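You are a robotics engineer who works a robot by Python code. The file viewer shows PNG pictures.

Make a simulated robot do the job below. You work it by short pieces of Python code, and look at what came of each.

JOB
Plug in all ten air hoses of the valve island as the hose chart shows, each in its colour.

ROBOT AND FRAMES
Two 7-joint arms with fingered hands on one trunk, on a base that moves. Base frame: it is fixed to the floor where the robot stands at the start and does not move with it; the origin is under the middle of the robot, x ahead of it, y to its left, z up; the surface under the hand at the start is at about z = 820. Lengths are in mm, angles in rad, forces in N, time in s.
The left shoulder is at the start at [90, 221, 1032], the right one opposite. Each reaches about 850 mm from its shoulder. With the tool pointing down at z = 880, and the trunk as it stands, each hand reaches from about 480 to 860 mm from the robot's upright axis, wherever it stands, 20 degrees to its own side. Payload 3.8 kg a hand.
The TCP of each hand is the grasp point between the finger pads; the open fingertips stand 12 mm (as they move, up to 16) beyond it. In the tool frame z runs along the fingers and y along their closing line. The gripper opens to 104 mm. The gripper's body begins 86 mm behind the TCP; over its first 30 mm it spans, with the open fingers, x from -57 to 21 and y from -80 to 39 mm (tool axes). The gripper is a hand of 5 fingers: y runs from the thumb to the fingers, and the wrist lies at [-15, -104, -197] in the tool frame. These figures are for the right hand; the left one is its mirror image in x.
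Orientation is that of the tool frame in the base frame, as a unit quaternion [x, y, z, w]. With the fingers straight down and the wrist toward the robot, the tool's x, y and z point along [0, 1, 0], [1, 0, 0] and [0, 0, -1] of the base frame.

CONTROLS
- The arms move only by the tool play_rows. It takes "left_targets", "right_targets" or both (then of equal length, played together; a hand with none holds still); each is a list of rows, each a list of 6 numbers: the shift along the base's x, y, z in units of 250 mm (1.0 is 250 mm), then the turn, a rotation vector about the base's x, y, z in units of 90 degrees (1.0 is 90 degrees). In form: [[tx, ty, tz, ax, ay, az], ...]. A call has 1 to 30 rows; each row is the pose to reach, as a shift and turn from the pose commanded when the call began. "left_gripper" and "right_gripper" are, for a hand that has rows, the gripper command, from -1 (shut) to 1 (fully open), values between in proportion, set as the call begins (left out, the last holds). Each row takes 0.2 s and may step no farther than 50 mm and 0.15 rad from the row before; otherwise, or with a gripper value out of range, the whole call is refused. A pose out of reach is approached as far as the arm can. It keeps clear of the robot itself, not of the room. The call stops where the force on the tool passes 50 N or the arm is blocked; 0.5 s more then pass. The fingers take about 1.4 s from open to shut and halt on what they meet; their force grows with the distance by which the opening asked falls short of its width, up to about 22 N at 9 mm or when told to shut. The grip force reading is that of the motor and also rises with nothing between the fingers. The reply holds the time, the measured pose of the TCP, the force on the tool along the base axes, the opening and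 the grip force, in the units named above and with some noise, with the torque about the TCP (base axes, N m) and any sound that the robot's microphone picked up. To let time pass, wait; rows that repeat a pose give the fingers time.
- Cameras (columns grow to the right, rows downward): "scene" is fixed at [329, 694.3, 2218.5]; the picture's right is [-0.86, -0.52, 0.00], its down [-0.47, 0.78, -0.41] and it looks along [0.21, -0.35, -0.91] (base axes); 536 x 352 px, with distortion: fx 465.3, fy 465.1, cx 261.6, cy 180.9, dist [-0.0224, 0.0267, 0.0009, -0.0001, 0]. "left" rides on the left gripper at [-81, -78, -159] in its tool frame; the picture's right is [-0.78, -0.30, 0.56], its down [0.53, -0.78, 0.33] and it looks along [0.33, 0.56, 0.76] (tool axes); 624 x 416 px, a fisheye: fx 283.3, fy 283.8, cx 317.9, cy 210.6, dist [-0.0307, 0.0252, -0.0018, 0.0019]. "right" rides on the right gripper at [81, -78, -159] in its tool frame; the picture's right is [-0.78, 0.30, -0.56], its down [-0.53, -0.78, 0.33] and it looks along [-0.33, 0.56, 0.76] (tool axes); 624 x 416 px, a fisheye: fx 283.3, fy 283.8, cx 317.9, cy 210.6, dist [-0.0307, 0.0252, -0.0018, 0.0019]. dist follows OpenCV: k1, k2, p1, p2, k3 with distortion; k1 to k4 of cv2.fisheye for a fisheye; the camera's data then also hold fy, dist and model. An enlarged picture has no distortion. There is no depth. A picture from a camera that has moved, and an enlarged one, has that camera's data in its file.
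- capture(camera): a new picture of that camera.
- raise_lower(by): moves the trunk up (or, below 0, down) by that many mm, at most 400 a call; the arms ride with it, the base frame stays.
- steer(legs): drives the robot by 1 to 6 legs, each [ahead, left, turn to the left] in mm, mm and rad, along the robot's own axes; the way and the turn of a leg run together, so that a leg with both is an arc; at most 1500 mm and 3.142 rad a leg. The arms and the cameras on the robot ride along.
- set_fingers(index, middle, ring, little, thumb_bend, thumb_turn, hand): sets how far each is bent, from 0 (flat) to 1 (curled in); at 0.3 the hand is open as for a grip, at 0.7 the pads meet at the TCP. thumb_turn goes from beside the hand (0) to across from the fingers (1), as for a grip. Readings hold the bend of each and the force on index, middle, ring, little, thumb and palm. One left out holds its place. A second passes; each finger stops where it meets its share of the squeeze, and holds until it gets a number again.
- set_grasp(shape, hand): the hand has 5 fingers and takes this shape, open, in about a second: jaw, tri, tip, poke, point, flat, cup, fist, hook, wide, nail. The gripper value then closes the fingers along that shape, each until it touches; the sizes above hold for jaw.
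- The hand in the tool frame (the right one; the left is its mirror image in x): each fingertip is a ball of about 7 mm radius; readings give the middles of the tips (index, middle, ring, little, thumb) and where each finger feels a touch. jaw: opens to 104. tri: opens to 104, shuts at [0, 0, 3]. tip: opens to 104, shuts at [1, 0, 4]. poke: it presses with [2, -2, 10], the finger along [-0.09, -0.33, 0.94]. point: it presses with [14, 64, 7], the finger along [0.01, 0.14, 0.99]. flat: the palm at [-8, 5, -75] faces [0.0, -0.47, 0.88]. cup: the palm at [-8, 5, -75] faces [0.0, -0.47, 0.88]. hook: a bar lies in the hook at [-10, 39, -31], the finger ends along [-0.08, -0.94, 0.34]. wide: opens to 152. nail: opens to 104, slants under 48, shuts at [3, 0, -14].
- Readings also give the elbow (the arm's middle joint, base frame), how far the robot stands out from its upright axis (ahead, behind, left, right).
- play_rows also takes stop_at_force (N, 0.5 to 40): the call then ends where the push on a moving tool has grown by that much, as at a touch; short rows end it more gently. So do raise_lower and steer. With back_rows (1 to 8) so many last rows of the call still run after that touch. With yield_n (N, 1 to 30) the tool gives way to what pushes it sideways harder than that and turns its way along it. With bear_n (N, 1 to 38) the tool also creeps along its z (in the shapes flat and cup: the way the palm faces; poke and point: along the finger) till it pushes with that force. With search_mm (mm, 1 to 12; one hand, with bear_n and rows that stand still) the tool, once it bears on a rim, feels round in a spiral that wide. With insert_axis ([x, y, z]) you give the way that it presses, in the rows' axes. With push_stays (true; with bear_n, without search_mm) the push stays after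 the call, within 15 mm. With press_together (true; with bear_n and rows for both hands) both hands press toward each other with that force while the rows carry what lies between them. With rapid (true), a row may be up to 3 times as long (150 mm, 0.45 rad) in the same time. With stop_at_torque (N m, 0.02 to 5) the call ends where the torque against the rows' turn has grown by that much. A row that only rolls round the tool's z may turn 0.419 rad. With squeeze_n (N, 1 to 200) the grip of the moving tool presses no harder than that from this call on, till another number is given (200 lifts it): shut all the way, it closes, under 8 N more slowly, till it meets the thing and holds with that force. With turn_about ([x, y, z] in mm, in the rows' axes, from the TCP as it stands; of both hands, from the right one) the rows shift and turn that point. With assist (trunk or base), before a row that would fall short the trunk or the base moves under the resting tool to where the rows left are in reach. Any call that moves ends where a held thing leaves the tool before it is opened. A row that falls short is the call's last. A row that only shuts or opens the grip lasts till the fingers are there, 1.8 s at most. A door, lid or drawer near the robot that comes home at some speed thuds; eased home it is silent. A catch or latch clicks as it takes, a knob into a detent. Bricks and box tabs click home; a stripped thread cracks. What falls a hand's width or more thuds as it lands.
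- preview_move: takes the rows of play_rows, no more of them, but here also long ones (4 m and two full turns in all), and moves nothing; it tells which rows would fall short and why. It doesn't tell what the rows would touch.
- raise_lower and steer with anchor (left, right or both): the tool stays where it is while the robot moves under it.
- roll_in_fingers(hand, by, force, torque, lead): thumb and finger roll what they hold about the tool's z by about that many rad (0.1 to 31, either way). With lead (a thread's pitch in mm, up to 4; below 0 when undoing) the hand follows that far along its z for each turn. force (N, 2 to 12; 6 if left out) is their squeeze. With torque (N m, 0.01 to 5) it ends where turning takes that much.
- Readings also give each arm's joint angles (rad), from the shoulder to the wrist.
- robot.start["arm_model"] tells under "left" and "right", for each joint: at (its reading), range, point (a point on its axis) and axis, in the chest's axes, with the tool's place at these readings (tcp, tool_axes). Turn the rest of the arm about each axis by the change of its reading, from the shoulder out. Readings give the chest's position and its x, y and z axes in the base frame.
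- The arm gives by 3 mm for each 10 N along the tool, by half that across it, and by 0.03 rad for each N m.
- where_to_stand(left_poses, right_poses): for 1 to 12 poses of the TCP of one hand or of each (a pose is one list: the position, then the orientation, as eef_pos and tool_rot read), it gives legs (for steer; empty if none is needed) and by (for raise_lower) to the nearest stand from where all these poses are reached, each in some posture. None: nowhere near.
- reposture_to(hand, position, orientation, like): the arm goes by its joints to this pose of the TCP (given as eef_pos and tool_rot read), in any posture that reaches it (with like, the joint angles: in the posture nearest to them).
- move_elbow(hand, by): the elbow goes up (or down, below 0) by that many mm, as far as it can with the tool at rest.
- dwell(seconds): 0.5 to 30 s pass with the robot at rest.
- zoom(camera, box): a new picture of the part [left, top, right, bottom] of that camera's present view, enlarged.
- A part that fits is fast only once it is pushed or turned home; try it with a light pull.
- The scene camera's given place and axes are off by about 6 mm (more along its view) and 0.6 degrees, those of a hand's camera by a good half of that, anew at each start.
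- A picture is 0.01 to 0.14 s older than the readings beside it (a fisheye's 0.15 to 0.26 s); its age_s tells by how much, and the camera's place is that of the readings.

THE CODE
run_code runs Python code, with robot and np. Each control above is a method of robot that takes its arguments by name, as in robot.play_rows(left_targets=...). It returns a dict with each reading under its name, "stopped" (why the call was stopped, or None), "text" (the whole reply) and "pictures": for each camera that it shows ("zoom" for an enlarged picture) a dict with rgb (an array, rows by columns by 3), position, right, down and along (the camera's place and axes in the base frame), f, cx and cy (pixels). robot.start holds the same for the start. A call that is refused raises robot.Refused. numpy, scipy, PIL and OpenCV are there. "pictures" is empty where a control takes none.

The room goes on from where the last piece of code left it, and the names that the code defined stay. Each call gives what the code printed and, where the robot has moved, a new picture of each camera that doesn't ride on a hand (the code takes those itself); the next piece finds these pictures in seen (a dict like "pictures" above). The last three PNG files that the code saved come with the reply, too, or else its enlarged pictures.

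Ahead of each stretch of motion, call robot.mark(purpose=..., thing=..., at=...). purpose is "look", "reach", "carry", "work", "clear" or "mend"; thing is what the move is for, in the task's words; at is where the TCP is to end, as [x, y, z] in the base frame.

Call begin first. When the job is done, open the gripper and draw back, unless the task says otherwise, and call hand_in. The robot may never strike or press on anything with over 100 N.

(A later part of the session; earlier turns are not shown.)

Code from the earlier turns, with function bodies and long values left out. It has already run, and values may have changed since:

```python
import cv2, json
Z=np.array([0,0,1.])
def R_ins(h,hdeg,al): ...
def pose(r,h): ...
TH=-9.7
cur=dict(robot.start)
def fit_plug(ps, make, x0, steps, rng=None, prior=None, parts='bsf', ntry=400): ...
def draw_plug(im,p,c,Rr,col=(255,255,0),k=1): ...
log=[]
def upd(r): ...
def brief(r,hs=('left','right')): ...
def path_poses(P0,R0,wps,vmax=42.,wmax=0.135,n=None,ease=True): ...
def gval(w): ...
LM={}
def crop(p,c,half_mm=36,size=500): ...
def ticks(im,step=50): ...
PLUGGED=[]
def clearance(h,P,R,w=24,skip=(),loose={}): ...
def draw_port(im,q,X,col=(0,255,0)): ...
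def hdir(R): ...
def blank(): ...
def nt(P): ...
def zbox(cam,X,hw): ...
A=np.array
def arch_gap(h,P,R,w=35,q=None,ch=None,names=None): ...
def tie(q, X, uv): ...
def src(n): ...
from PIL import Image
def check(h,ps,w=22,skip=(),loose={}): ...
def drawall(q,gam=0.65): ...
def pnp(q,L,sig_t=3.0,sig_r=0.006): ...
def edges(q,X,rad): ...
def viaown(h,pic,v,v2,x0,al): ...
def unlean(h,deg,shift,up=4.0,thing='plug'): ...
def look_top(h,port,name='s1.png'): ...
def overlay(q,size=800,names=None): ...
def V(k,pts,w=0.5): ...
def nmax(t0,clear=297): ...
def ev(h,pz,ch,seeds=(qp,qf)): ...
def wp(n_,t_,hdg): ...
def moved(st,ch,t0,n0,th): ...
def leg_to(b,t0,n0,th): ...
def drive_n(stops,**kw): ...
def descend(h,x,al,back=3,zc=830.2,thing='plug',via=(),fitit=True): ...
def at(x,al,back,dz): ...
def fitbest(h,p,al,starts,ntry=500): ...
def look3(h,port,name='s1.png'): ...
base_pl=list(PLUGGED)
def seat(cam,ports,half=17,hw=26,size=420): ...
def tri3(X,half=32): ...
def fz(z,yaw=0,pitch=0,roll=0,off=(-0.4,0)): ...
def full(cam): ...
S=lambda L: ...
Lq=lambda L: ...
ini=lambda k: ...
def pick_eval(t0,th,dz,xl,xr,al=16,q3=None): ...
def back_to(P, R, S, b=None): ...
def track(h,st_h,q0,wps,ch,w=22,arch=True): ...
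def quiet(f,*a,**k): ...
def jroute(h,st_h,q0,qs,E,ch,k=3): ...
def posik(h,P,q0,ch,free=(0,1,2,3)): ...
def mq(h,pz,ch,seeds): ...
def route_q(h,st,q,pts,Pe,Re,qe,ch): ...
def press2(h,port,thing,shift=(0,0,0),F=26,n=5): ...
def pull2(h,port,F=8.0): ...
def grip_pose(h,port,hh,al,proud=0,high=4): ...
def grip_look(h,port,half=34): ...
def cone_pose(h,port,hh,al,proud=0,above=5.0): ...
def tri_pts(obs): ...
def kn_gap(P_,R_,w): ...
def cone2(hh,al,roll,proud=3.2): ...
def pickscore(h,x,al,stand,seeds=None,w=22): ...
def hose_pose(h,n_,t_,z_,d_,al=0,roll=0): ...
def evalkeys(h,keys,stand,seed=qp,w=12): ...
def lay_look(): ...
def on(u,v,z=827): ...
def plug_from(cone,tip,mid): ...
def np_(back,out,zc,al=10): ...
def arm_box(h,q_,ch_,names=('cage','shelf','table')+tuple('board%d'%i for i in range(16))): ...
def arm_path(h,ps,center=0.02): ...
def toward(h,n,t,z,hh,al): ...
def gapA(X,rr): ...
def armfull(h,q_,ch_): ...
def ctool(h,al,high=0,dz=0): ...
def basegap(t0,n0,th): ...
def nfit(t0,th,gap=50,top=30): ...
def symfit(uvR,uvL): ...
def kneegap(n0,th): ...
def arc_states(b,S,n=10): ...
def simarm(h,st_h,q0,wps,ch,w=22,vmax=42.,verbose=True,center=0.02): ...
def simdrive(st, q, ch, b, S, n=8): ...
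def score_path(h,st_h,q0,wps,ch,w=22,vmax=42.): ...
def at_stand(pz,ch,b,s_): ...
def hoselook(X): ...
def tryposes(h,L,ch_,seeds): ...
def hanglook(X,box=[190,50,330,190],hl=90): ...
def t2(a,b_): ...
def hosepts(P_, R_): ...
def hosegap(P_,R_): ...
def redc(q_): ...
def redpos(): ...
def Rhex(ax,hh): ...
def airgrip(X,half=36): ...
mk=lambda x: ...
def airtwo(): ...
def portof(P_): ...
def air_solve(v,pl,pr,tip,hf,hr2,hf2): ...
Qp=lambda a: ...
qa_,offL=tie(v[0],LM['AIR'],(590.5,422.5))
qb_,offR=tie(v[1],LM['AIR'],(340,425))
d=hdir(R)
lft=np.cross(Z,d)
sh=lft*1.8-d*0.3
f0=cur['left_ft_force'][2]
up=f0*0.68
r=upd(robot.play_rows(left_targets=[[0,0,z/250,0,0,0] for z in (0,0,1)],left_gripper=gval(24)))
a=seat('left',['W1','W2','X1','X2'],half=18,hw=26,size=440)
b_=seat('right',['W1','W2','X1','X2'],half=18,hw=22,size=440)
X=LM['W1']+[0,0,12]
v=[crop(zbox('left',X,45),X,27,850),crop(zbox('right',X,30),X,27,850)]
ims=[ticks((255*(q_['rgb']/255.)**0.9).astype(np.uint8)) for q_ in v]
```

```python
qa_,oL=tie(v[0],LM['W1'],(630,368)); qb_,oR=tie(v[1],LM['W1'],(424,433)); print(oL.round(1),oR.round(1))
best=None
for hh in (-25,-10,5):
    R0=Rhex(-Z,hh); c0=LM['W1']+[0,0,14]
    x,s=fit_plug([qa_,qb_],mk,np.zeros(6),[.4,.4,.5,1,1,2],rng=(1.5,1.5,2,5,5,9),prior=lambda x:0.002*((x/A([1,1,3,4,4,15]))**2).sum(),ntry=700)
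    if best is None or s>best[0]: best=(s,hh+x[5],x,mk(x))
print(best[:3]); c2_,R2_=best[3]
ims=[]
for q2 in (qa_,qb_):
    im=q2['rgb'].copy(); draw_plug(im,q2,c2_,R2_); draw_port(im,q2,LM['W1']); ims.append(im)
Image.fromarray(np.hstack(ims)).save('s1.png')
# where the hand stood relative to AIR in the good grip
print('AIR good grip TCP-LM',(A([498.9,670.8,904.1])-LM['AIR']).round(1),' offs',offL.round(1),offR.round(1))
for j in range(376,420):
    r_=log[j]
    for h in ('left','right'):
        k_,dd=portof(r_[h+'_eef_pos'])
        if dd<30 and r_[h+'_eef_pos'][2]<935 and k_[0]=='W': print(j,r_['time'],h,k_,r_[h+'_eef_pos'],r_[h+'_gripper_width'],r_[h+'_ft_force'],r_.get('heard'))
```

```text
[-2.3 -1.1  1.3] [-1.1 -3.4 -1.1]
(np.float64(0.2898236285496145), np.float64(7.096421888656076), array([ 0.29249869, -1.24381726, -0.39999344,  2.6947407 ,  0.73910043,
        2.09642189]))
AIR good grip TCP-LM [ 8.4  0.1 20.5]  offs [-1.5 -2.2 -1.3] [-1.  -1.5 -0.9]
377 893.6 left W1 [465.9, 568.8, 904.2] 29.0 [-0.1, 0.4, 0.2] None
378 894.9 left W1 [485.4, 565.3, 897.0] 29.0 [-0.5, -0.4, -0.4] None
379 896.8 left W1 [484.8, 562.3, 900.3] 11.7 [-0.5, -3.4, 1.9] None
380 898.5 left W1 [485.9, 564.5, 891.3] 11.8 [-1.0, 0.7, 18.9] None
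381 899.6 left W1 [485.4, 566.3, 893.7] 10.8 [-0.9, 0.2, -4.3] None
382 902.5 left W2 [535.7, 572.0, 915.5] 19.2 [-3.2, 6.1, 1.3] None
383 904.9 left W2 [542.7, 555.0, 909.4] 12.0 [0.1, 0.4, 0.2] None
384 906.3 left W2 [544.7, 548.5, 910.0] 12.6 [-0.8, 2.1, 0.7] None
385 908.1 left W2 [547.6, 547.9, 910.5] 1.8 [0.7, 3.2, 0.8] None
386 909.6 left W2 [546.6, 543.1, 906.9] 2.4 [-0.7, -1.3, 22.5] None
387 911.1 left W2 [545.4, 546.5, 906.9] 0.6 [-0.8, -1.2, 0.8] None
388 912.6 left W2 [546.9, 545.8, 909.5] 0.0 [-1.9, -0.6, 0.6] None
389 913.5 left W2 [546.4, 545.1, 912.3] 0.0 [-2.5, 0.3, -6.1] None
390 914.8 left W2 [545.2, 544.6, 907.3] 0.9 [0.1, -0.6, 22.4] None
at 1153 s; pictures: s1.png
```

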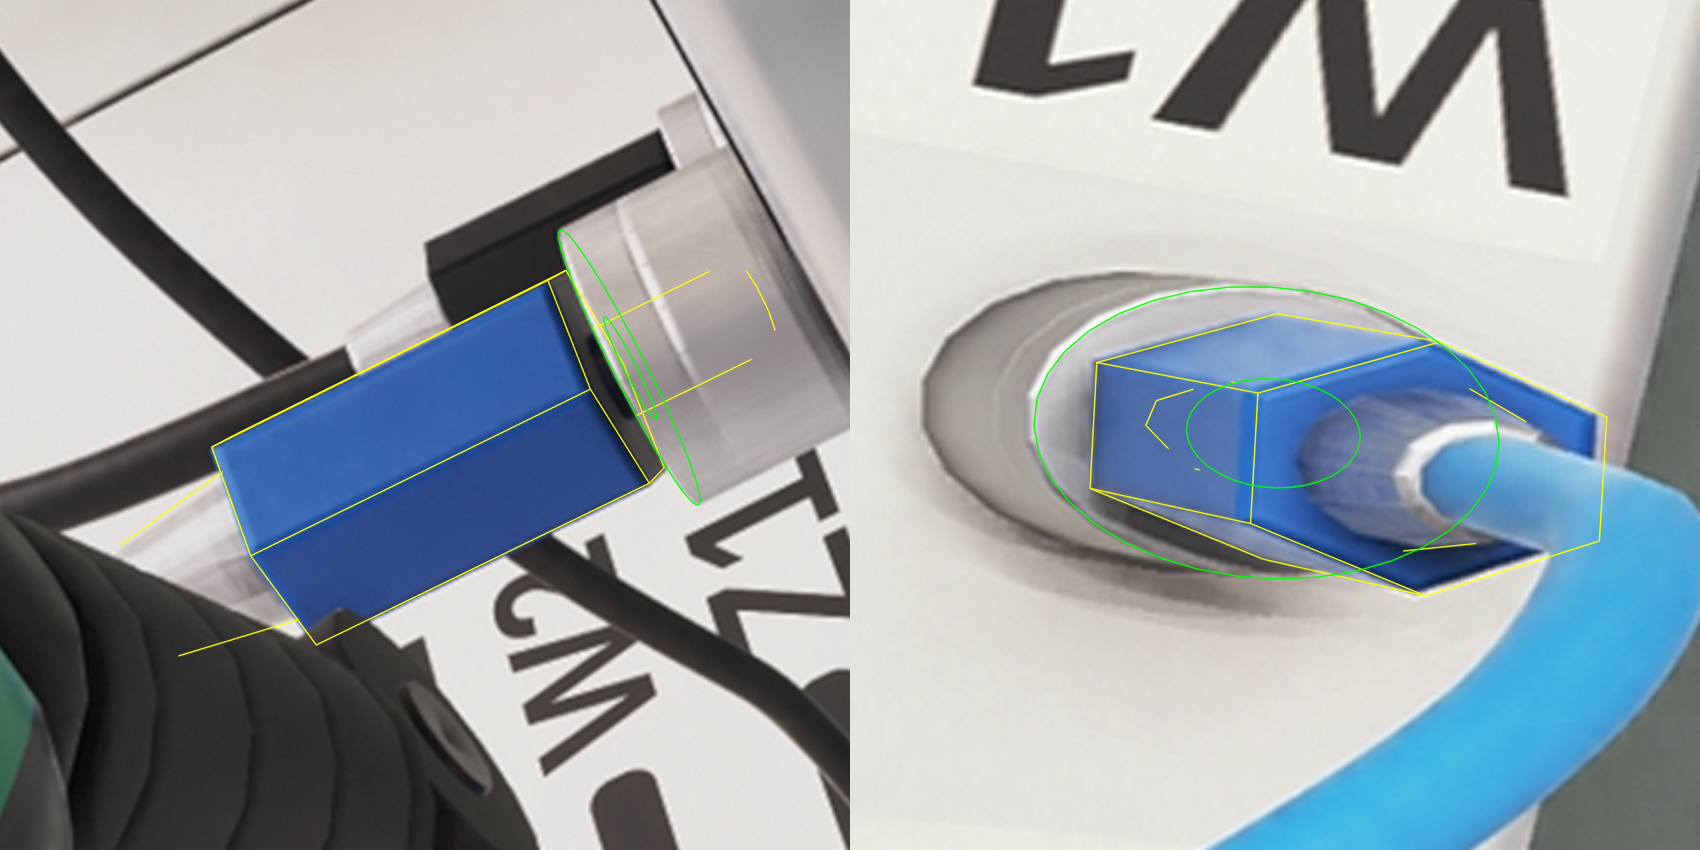

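```python
import time
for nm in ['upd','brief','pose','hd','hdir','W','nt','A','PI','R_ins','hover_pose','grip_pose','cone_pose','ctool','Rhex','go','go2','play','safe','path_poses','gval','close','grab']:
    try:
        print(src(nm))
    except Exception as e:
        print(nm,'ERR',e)
blank()
```

```text
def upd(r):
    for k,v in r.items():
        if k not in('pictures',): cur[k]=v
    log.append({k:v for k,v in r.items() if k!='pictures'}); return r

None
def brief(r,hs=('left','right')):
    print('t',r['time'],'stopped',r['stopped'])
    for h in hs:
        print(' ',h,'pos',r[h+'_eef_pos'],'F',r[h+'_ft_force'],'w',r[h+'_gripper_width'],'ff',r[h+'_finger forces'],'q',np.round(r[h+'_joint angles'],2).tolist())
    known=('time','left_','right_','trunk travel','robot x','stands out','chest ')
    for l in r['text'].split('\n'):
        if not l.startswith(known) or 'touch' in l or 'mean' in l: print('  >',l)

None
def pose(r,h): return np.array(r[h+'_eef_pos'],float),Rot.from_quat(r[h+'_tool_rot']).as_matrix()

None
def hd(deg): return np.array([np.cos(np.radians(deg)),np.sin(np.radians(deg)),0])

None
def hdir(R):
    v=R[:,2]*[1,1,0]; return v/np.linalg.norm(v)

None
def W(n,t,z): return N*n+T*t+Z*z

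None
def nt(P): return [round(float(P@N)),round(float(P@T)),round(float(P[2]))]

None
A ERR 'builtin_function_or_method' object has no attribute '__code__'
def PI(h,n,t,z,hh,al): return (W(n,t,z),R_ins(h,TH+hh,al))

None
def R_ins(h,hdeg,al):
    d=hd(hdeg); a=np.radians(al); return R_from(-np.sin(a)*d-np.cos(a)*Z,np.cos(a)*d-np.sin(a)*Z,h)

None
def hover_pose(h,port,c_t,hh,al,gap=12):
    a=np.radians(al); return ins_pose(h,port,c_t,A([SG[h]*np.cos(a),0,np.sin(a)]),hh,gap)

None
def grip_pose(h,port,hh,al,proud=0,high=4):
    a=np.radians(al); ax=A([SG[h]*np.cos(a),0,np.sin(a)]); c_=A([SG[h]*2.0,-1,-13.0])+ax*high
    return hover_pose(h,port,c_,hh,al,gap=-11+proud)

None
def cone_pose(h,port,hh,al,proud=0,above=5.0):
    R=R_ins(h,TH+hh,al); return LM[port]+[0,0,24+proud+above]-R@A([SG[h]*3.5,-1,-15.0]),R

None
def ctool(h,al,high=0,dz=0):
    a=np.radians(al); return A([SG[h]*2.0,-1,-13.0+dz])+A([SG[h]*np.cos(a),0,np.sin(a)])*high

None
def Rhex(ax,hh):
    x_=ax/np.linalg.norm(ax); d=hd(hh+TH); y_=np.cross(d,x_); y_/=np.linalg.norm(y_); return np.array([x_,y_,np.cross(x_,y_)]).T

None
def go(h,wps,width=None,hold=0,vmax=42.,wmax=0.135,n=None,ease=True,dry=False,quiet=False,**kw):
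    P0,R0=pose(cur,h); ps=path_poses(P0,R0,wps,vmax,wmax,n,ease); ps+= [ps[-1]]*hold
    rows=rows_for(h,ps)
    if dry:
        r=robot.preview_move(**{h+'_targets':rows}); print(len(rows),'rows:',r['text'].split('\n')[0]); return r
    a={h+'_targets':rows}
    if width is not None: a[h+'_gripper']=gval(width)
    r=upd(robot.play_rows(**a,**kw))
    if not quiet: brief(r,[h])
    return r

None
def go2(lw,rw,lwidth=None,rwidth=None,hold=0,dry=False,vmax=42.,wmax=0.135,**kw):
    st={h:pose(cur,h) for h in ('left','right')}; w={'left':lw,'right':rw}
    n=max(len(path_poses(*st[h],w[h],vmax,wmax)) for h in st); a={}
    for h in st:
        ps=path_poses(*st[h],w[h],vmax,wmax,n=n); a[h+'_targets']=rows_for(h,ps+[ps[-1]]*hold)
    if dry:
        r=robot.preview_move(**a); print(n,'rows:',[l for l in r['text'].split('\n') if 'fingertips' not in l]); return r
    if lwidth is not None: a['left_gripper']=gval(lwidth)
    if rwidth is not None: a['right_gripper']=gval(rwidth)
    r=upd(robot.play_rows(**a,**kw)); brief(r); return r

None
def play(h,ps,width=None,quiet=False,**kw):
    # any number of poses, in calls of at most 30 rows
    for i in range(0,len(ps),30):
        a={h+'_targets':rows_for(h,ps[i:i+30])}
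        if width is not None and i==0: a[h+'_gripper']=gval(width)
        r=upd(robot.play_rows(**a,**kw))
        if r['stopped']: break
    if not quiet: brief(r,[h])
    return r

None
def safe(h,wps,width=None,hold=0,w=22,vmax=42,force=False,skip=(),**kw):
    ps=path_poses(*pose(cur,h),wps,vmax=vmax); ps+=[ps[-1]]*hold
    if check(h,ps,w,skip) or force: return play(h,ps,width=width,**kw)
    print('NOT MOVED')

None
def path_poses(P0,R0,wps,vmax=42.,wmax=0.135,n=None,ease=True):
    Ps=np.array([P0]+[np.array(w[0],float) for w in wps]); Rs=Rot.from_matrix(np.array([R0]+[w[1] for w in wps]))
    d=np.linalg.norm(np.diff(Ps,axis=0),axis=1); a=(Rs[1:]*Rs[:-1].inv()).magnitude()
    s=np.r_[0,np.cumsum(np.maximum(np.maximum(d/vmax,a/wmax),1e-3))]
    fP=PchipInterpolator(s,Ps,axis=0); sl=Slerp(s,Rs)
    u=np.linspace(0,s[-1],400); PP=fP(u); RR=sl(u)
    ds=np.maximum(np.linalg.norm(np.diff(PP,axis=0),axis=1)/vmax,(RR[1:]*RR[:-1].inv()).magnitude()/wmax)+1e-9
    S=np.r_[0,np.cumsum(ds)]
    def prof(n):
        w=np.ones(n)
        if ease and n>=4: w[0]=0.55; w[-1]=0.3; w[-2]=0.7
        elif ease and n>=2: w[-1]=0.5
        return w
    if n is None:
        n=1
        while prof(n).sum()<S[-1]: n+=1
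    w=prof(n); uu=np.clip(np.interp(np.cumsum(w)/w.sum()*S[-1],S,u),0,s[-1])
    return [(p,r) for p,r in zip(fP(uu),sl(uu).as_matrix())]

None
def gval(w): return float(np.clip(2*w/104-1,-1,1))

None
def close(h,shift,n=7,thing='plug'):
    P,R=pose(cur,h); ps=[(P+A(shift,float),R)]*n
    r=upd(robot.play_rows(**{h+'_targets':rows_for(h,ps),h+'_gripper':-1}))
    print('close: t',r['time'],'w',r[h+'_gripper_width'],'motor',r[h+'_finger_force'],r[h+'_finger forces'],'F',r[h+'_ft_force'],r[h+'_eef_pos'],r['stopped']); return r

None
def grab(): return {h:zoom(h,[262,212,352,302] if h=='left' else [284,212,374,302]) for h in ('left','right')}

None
at 1153 s; pictures: b.png
```

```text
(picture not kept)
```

```python
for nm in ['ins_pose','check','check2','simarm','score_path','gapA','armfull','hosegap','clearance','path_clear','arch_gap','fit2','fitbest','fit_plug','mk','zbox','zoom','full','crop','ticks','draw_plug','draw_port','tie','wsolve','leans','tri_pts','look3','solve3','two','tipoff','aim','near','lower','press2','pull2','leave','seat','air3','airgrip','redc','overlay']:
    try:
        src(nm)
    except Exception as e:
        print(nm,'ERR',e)
blank()
```

```text
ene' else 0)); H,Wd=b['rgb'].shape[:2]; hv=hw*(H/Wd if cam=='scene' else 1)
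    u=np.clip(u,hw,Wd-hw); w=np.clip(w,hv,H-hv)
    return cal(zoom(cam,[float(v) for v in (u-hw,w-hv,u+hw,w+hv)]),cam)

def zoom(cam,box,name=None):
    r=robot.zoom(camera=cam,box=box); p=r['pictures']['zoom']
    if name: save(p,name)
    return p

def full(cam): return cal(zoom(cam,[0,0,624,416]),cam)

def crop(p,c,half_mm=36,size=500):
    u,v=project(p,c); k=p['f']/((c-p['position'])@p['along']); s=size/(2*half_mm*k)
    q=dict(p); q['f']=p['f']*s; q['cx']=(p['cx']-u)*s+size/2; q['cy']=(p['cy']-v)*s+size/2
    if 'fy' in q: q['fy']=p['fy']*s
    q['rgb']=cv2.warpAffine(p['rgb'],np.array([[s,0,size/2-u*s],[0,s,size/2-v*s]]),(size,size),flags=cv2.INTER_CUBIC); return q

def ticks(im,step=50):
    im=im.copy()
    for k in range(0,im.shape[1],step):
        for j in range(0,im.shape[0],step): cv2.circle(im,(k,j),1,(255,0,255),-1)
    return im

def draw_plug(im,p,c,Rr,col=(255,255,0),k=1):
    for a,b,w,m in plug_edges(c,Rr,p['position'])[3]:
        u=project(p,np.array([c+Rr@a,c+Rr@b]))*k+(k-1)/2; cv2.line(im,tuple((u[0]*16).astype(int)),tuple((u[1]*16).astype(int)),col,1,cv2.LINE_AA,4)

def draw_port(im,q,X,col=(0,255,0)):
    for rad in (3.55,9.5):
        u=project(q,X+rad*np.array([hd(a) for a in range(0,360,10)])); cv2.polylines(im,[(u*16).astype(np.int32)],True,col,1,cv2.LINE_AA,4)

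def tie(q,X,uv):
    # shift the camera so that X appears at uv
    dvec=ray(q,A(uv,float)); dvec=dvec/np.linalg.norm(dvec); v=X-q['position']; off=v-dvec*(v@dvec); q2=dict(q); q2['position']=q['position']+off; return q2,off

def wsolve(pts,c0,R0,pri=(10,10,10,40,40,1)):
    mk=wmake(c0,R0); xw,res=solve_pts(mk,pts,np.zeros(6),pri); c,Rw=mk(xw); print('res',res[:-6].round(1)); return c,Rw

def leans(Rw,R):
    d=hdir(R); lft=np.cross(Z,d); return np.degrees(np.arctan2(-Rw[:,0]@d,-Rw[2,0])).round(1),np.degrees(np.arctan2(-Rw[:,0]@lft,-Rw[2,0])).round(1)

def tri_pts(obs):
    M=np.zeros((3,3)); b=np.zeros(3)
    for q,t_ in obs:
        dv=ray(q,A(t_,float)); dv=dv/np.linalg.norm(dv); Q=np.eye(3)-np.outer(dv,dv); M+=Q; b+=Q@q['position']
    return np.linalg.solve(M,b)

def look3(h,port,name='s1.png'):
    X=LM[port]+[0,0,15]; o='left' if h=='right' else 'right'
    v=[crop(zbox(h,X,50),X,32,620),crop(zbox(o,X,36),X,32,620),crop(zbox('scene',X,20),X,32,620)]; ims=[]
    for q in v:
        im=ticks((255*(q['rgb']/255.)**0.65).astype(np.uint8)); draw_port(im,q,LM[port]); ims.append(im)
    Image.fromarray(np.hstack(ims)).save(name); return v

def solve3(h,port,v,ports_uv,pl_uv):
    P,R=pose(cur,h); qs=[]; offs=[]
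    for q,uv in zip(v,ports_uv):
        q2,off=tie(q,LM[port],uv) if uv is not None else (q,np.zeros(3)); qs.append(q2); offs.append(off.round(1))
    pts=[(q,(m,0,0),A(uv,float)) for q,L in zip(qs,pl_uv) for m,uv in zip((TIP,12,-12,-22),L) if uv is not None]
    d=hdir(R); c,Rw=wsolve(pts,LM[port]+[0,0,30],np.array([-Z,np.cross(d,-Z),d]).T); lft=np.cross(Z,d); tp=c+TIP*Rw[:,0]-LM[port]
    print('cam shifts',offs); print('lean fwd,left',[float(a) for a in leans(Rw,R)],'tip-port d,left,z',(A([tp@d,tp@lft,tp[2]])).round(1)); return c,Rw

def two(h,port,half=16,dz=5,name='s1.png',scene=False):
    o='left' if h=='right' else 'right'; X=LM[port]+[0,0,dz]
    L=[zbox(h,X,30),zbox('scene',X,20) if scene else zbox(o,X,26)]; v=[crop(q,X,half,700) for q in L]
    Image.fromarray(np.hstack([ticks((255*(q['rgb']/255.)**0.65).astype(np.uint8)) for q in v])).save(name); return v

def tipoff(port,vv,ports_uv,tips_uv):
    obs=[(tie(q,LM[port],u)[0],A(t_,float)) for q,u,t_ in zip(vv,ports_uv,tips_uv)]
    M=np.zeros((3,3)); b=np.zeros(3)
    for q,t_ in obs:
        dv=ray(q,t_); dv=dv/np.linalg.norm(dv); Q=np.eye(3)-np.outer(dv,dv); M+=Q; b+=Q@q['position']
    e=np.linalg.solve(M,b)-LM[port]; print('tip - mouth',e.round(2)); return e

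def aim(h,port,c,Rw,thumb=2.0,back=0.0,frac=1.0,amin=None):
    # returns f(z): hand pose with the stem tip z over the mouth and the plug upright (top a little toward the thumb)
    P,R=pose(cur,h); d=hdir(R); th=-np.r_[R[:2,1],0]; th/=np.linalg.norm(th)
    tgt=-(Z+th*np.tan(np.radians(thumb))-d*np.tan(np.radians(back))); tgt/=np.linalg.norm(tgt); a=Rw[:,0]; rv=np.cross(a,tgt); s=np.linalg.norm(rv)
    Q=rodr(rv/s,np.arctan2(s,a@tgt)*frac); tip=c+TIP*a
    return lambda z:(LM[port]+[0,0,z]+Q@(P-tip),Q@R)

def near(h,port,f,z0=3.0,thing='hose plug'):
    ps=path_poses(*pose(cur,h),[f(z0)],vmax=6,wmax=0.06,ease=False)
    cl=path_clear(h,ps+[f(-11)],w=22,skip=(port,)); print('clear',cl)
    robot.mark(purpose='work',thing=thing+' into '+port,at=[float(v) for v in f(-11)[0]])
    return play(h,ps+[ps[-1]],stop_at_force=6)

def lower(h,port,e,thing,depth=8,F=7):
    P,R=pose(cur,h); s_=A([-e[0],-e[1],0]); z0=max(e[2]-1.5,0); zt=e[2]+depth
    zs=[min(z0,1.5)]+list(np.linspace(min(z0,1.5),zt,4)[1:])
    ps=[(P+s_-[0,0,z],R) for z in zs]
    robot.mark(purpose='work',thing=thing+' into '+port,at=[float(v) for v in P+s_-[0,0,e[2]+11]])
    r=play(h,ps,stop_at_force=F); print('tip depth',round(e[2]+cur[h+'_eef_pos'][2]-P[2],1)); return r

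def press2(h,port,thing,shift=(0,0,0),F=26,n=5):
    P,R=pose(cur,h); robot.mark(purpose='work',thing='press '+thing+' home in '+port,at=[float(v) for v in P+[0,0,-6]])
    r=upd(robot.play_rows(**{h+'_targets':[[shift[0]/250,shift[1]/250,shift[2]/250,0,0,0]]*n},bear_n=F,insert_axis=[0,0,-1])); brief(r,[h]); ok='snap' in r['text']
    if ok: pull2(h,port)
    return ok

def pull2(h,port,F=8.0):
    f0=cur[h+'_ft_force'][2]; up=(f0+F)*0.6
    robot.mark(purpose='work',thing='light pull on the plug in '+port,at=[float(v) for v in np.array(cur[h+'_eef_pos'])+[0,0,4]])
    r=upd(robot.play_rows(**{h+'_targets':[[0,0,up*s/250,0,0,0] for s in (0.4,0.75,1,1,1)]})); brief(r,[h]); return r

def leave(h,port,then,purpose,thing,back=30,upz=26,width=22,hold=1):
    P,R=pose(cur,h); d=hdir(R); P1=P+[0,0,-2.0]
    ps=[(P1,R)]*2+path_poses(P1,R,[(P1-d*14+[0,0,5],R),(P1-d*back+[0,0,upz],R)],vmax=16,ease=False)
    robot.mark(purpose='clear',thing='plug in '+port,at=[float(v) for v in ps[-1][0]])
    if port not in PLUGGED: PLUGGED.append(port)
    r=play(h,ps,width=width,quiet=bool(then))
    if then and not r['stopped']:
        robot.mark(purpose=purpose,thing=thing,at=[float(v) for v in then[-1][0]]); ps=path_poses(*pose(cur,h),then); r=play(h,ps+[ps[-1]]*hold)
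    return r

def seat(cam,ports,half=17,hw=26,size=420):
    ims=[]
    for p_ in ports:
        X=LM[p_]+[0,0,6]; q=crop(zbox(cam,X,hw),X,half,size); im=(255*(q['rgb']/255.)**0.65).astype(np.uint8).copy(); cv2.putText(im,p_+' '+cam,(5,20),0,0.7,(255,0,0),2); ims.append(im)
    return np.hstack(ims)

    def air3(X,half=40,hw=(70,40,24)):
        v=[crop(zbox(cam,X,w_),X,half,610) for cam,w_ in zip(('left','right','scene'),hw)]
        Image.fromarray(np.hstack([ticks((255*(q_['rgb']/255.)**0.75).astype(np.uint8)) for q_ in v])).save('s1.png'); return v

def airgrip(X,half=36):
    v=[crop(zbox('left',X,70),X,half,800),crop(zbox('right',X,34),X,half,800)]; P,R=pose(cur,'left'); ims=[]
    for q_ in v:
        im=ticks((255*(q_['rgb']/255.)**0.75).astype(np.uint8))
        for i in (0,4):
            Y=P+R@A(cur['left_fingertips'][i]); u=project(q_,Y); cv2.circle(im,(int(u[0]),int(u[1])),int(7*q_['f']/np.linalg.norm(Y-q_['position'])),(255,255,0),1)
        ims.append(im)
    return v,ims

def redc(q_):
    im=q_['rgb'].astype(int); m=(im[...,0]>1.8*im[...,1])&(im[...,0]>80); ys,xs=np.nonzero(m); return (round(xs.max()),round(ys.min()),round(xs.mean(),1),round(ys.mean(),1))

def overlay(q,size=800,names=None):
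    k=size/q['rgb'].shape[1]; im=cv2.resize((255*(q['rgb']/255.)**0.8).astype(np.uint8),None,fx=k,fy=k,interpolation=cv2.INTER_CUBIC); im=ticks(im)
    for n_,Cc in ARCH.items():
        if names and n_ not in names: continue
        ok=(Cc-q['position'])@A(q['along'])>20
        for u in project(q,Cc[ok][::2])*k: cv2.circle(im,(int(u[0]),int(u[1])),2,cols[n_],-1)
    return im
at 1153 s; pictures: b.png
```

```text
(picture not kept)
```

```python
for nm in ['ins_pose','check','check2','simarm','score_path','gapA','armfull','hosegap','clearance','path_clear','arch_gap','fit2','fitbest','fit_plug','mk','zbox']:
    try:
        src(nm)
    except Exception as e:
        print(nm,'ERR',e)
blank()
```

```text
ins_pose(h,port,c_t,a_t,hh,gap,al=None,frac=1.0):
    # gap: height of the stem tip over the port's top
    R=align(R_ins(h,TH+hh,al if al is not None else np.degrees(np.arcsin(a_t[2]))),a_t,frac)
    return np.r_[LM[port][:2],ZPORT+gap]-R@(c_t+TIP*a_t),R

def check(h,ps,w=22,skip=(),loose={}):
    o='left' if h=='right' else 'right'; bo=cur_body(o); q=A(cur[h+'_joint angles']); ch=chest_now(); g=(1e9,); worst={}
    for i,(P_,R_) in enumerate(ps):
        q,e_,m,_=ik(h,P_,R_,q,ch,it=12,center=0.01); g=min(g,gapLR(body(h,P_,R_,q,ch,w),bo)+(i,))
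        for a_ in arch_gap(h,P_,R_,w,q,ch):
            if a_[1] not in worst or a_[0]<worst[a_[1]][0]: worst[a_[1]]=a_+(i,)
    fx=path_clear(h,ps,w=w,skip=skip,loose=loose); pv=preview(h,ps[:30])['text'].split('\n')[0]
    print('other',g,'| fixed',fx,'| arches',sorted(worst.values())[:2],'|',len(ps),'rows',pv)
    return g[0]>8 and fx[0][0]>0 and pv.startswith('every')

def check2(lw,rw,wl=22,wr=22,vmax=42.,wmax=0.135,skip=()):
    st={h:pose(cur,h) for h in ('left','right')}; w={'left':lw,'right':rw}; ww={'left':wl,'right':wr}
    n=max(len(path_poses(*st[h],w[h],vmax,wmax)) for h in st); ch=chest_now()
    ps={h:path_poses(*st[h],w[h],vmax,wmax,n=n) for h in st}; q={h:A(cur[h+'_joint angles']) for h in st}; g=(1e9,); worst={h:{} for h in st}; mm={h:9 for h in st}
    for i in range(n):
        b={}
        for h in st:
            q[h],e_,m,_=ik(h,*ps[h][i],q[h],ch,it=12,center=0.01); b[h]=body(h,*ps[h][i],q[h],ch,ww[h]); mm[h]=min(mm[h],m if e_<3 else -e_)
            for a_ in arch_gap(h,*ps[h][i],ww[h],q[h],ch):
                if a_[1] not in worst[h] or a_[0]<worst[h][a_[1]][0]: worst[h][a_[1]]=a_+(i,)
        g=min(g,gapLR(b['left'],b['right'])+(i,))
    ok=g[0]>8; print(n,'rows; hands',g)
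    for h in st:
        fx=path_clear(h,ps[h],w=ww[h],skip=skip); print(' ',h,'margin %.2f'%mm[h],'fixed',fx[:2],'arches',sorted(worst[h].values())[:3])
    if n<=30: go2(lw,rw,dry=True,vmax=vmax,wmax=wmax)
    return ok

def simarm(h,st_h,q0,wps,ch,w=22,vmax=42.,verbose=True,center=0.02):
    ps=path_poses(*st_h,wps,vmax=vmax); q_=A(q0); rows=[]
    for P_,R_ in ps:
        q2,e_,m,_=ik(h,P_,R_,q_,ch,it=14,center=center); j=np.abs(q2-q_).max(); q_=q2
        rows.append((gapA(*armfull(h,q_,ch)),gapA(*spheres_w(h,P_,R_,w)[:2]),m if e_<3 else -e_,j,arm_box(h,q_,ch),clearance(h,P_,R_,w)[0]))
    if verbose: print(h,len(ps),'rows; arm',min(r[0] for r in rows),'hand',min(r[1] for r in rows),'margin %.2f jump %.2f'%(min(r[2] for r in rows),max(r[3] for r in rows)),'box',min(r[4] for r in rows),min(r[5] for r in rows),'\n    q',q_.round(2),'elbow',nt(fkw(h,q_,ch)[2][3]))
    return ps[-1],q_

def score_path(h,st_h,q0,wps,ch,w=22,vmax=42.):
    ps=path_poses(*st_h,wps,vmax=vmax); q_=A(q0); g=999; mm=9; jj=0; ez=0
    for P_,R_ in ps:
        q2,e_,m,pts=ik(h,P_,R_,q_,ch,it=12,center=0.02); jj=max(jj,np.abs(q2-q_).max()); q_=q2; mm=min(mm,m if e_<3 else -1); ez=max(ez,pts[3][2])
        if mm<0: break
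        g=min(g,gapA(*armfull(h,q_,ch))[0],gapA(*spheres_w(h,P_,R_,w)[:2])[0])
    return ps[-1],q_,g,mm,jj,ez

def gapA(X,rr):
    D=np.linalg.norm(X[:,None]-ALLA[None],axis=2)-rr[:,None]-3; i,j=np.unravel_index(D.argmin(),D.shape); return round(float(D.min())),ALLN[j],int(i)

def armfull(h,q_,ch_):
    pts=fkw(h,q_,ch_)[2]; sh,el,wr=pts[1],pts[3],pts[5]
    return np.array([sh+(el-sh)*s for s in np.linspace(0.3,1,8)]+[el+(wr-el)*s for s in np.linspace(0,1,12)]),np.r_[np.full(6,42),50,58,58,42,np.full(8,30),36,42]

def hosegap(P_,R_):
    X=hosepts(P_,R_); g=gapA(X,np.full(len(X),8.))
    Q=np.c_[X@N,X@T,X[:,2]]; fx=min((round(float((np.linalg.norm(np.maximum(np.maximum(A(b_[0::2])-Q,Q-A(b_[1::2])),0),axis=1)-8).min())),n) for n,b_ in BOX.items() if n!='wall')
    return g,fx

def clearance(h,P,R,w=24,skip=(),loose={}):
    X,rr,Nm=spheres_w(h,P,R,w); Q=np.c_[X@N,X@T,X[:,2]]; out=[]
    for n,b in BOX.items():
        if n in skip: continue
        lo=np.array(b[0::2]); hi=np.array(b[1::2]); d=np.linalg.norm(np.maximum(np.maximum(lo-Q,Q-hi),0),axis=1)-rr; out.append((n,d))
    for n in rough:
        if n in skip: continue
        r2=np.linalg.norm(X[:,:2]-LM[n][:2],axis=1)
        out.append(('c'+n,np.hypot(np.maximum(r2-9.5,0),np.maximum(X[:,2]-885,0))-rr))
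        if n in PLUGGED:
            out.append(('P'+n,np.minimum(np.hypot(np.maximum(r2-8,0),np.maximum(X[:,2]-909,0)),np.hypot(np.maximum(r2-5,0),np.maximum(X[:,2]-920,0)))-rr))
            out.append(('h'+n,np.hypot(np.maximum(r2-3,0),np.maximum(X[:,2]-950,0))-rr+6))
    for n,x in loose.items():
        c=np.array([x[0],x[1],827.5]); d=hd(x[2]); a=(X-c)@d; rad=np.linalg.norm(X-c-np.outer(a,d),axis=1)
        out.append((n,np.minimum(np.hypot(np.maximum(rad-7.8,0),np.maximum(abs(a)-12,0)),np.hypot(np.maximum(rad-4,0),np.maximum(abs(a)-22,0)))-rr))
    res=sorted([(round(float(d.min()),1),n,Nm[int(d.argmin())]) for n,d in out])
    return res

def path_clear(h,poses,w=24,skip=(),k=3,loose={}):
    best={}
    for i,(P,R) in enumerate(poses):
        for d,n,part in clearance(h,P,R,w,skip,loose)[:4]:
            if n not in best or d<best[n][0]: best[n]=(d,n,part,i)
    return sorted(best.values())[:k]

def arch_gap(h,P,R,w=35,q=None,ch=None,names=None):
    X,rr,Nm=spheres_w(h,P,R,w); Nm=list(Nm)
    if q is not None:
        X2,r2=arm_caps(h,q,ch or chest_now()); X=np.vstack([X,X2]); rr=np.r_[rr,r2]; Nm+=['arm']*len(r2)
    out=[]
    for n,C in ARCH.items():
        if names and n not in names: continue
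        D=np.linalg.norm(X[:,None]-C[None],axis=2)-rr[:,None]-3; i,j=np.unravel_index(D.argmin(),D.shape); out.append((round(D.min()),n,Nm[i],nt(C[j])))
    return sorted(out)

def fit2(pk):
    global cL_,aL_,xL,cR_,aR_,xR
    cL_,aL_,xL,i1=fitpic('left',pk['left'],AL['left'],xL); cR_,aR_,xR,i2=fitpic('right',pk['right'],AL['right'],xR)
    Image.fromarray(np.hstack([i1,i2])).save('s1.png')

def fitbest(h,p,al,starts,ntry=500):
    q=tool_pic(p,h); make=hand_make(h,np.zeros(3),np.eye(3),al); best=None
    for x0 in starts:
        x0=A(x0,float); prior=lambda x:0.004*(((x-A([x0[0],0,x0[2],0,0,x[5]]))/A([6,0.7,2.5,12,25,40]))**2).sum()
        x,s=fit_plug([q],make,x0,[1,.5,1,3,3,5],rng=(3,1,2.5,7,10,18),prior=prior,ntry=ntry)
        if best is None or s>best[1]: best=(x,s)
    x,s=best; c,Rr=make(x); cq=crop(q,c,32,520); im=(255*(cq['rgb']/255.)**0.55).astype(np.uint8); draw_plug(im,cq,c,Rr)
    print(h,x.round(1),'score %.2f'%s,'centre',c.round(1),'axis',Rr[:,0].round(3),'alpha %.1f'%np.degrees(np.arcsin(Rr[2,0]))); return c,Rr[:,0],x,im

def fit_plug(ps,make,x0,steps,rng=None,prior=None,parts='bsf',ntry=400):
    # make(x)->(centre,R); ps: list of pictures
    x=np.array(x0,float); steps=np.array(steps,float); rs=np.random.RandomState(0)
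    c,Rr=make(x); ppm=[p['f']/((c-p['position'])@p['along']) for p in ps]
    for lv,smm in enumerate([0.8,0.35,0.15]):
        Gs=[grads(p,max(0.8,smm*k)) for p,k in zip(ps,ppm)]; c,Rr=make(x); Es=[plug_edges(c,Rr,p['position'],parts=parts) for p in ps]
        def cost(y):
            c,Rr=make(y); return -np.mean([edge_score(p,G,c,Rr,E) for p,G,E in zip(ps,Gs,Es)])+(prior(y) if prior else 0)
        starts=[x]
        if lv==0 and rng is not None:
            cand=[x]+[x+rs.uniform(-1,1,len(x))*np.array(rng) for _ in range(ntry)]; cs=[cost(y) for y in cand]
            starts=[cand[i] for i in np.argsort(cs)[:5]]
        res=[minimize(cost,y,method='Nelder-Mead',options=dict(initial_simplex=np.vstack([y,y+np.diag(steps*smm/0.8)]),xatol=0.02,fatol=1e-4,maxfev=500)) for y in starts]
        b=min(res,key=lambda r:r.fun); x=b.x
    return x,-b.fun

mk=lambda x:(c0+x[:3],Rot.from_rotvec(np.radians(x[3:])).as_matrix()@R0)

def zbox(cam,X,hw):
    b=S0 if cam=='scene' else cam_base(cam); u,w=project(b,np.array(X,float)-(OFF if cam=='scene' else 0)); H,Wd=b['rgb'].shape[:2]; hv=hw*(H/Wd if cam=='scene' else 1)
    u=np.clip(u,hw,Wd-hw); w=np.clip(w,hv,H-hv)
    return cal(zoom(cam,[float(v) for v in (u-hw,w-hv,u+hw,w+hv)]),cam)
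at 1153 s; pictures: b.png
```

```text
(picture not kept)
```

```python
brief(cur)
print(cur['text'])
qs=robot.capture(camera='scene')['pictures']['scene']
ql=full('left'); qr=full('right')
im1=cv2.resize(qs['rgb'],None,fx=2.2,fy=2.2,interpolation=cv2.INTER_CUBIC)
Image.fromarray(im1).save('s0.png')
def g(q): return (255*(q['rgb']/255.)**0.75).astype(np.uint8)
print(ql['rgb'].shape)
Image.fromarray(np.hstack([cv2.resize(g(ql),(900,int(900*ql['rgb'].shape[0]/ql['rgb'].shape[1]))),cv2.resize(g(qr),(900,int(900*qr['rgb'].shape[0]/qr['rgb'].shape[1])))])).save('s1.png')
print(c2_, R2_, LM['W1'], c2_-LM['W1'])
```

```text
t 1153.3 stopped None
  left pos [498.2, 674.3, 891.5] F [-0.8, 0.2, -0.6] w 24.3 ff [0.0, 0.0, 0.0, 0.0, 0.0, 0.0] q [0.7, 0.52, -1.22, 1.25, -0.48, 0.47, -0.18]
  right pos [501.3, 616.1, 1241.0] F [-0.3, -0.1, -1.0] w 0.1 ff [0.1, 0.0, 0.0, 0.1, 0.1, 0.0] q [1.07, 0.53, -0.48, 1.61, 1.62, -1.54, -1.55]
  > left joints allow a turn about the tool's z of: [1.047, -2.269]
  > stops so far: 4
time: 1153.3
left_eef_pos: [498.2, 674.3, 891.5]
left_tool_rot: [0.793, -0.096, 0.598, 0.072]
left_ft_force: [-0.8, 0.2, -0.6]
left_torque: [-0.04, -0.01, 0.01]
left_gripper_width: 24.3
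left_finger_force: 0.1
left_shape: nail
left_bend: [0.71, 0.93, 0.95, 0.96, 0.5, 1.0]
left_finger forces: [0.0, 0.0, 0.0, 0.0, 0.0, 0.0]
left_fingertips: [[-2.4, 18.8, -12.9], [10.0, -3.7, -46.4], [25.6, -7.1, -54.6], [35.7, -8.4, -61.0], [-2.7, -20.1, -14.2]]
left_joint angles: [0.702, 0.515, -1.215, 1.251, -0.483, 0.473, -0.176]
left_elbow: [59.3, 926.9, 1091.9]
right_eef_pos: [501.3, 616.1, 1241.0]
right_tool_rot: [-0.381, 0.85, 0.152, 0.33]
right_ft_force: [-0.3, -0.1, -1.0]
right_torque: [-0.01, 0.02, 0.0]
right_gripper_width: 0.1
right_finger_force: 9.7
right_shape: nail
right_bend: [0.75, 1.0, 1.0, 1.0, 0.5, 1.0]
right_finger forces: [0.1, 0.0, 0.0, 0.1, 0.1, 0.0]
right_fingertips: [[4.6, 5.1, -12.5], [-8.3, -2.2, -58.7], [-24.6, -3.4, -66.8], [-36.3, -6.0, -71.2], [2.1, -9.6, -14.3]]
right_joint angles: [1.073, 0.534, -0.478, 1.613, 1.623, -1.543, -1.548]
right_elbow: [319.8, 273.4, 1187.4]
left joints allow a turn about the tool's z of: [1.047, -2.269]
trunk travel left (down, up): [-365.0, 91.0]
robot x, y, heading: [-24.3, 547.0, 0.29]
stands out: [561.0, 390.0, 418.0, 435.0]
chest position: [-49.3, 537.9, 1296.1]
chest axes: [[0.9579, 0.286, -0.0236], [-0.2861, 0.9582, 0.0], [0.0226, 0.0067, 0.9997]]
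stops so far: 4
(624, 624, 3)
[472.50511991 566.28924833 897.24097825] [[-0.01375192  0.04573526  0.99885893]
 [ 0.04676704  0.99788958 -0.045047  ]
 [-0.99881116  0.04609419 -0.0158618 ]] [472.21262122 567.5330656  883.64097169] [ 0.29249869 -1.24381726 13.60000656]
at 1153 s; pictures: s0.png, s1.png
```

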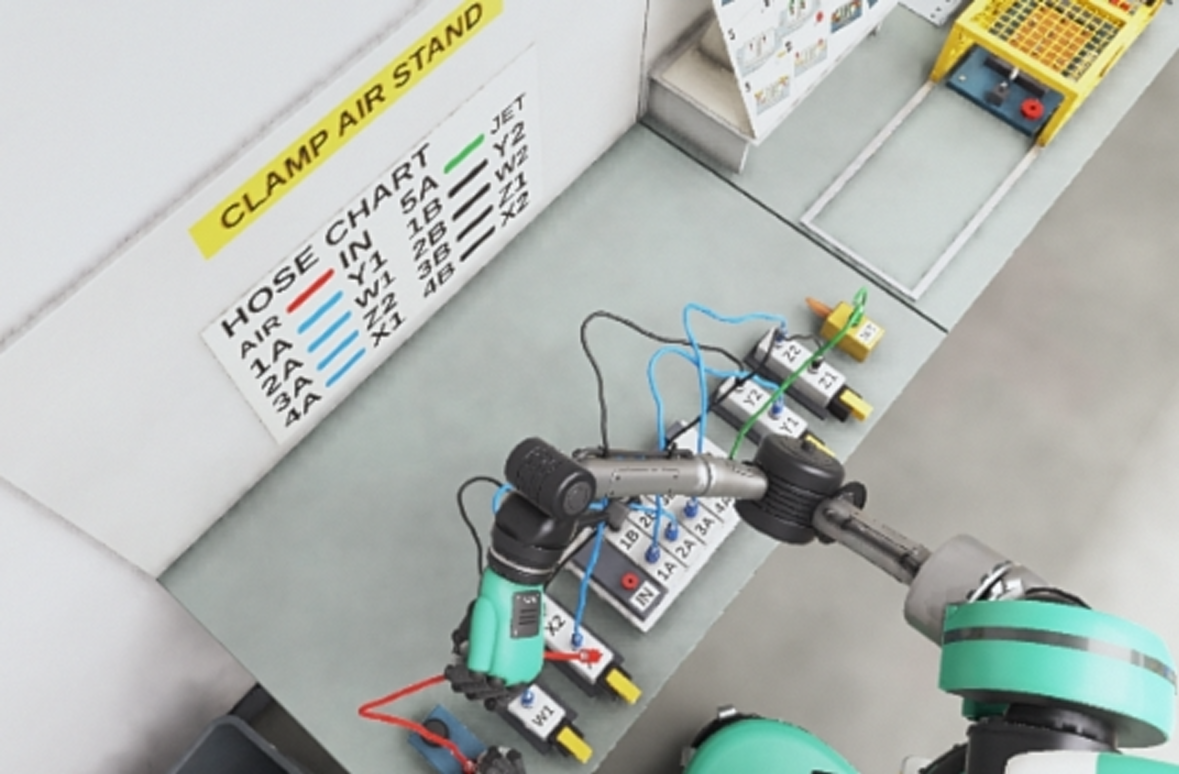

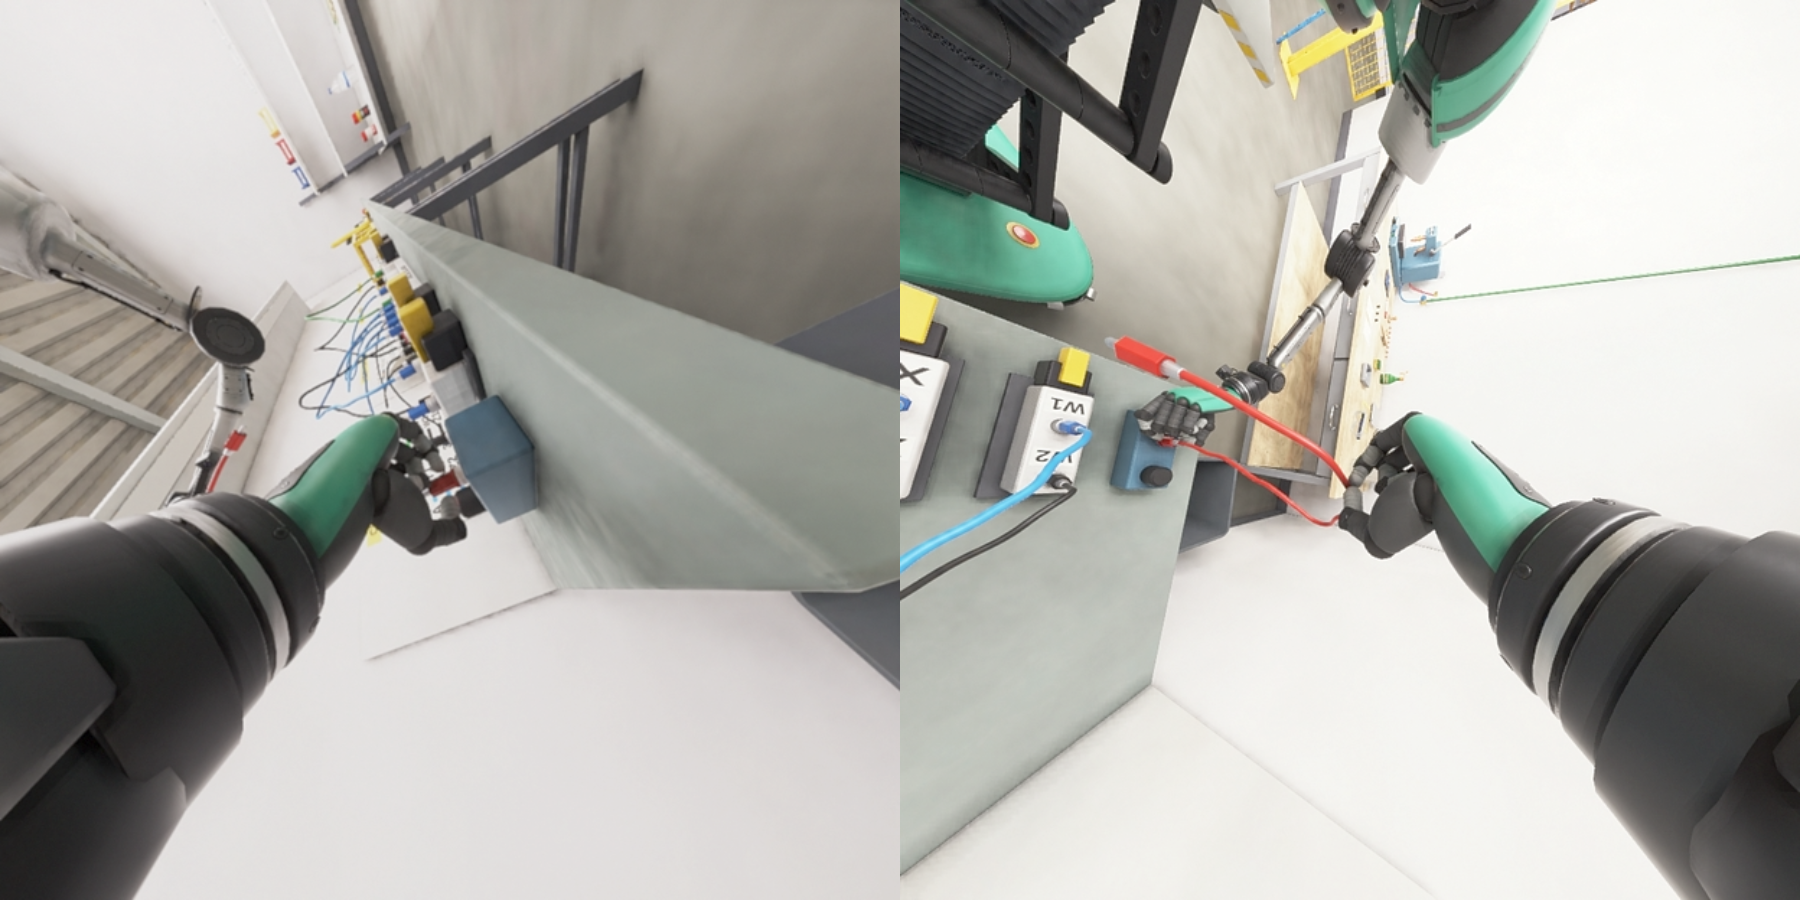

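```python
h='left'; P,R=pose(cur,h); d=hdir(R)
def gW1(back=0,up=0,hh=7,al=16):
    Rg=R_ins('left',TH+hh,al); dg=hdir(Rg); lg=np.cross(Z,dg)
    return (LM['W1']+dg*(8.1-back)+lg*1.5+Z*(18.5+up),Rg)
wp=[(P-d*18+[0,0,4],R),(P-d*42+[0,0,14],R),gW1(50,14),gW1(26,4)]
ps=path_poses(P,R,wp,vmax=22)
print(check(h,ps,w=24,skip=()))
print(clearance(h,*gW1(0,0),24,skip=('W1',))[:4], clearance(h,*gW1(0,0),24)[:4])
print(arch_gap(h,*gW1(0,0),24)[:3])
for p_,r_ in ps: print(nt(p_),clearance(h,p_,r_,24)[:2])
blank()
```

```text
other (273, 'palm', 'idx', 4) | fixed [(4.3, 'PAIR', 'idx', 0), (7.1, 'cAIR', 'idx', 0), (14.5, 'AIR', 'thumb', 0)] | arches [(25, 'B2', 'idx', [370, 639, 918], 10), (56, 'B1', 'idx', [369, 544, 918], 10)] | 11 rows every row is in reach
True
[(23.0, 'W', 'thumb'), (35.3, 'Warm', 'palm'), (35.5, 'X', 'idx'), (36.3, 'AIR', 'thumb')] [(-3.3, 'PW1', 'idx'), (7.7, 'hW1', 'idx'), (11.7, 'cW1', 'idx'), (23.0, 'W', 'thumb')]
[(8, 'B2', 'idx', [370, 639, 918]), (43, 'B1', 'idx', [369, 544, 918]), (62, 'K1', 'idx', [435, 639, 918])]
[367, 749, 894] [(4.3, 'PAIR', 'idx'), (7.1, 'cAIR', 'idx')]
[348, 751, 900] [(20.8, 'AIR', 'thumb'), (22.7, 'PAIR', 'idx')]
[331, 748, 907] [(28.8, 'AIR', 'thumb'), (39.4, 'PAIR', 'idx')]
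[327, 728, 910] [(32.6, 'AIR', 'thumb'), (43.0, 'PAIR', 'thumb')]
[326, 709, 912] [(34.8, 'AIR', 'thumb'), (39.4, 'W', 'idx')]
[326, 689, 914] [(36.7, 'W', 'idx'), (38.1, 'AIR', 'thumb')]
[326, 669, 915] [(36.4, 'W', 'idx'), (41.7, 'Warm', 'idx')]
[327, 649, 916] [(37.0, 'W', 'thumb'), (41.6, 'PW1', 'idx')]
[334, 636, 914] [(34.7, 'W', 'thumb'), (37.0, 'PW1', 'idx')]
[346, 637, 908] [(23.9, 'PW1', 'idx'), (29.3, 'W', 'thumb')]
[352, 638, 906] [(18.6, 'PW1', 'idx'), (26.0, 'cW1', 'idx')]
at 1153 s; pictures: scene, b.png
```

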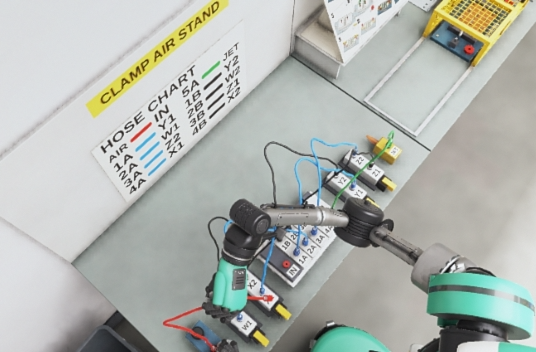

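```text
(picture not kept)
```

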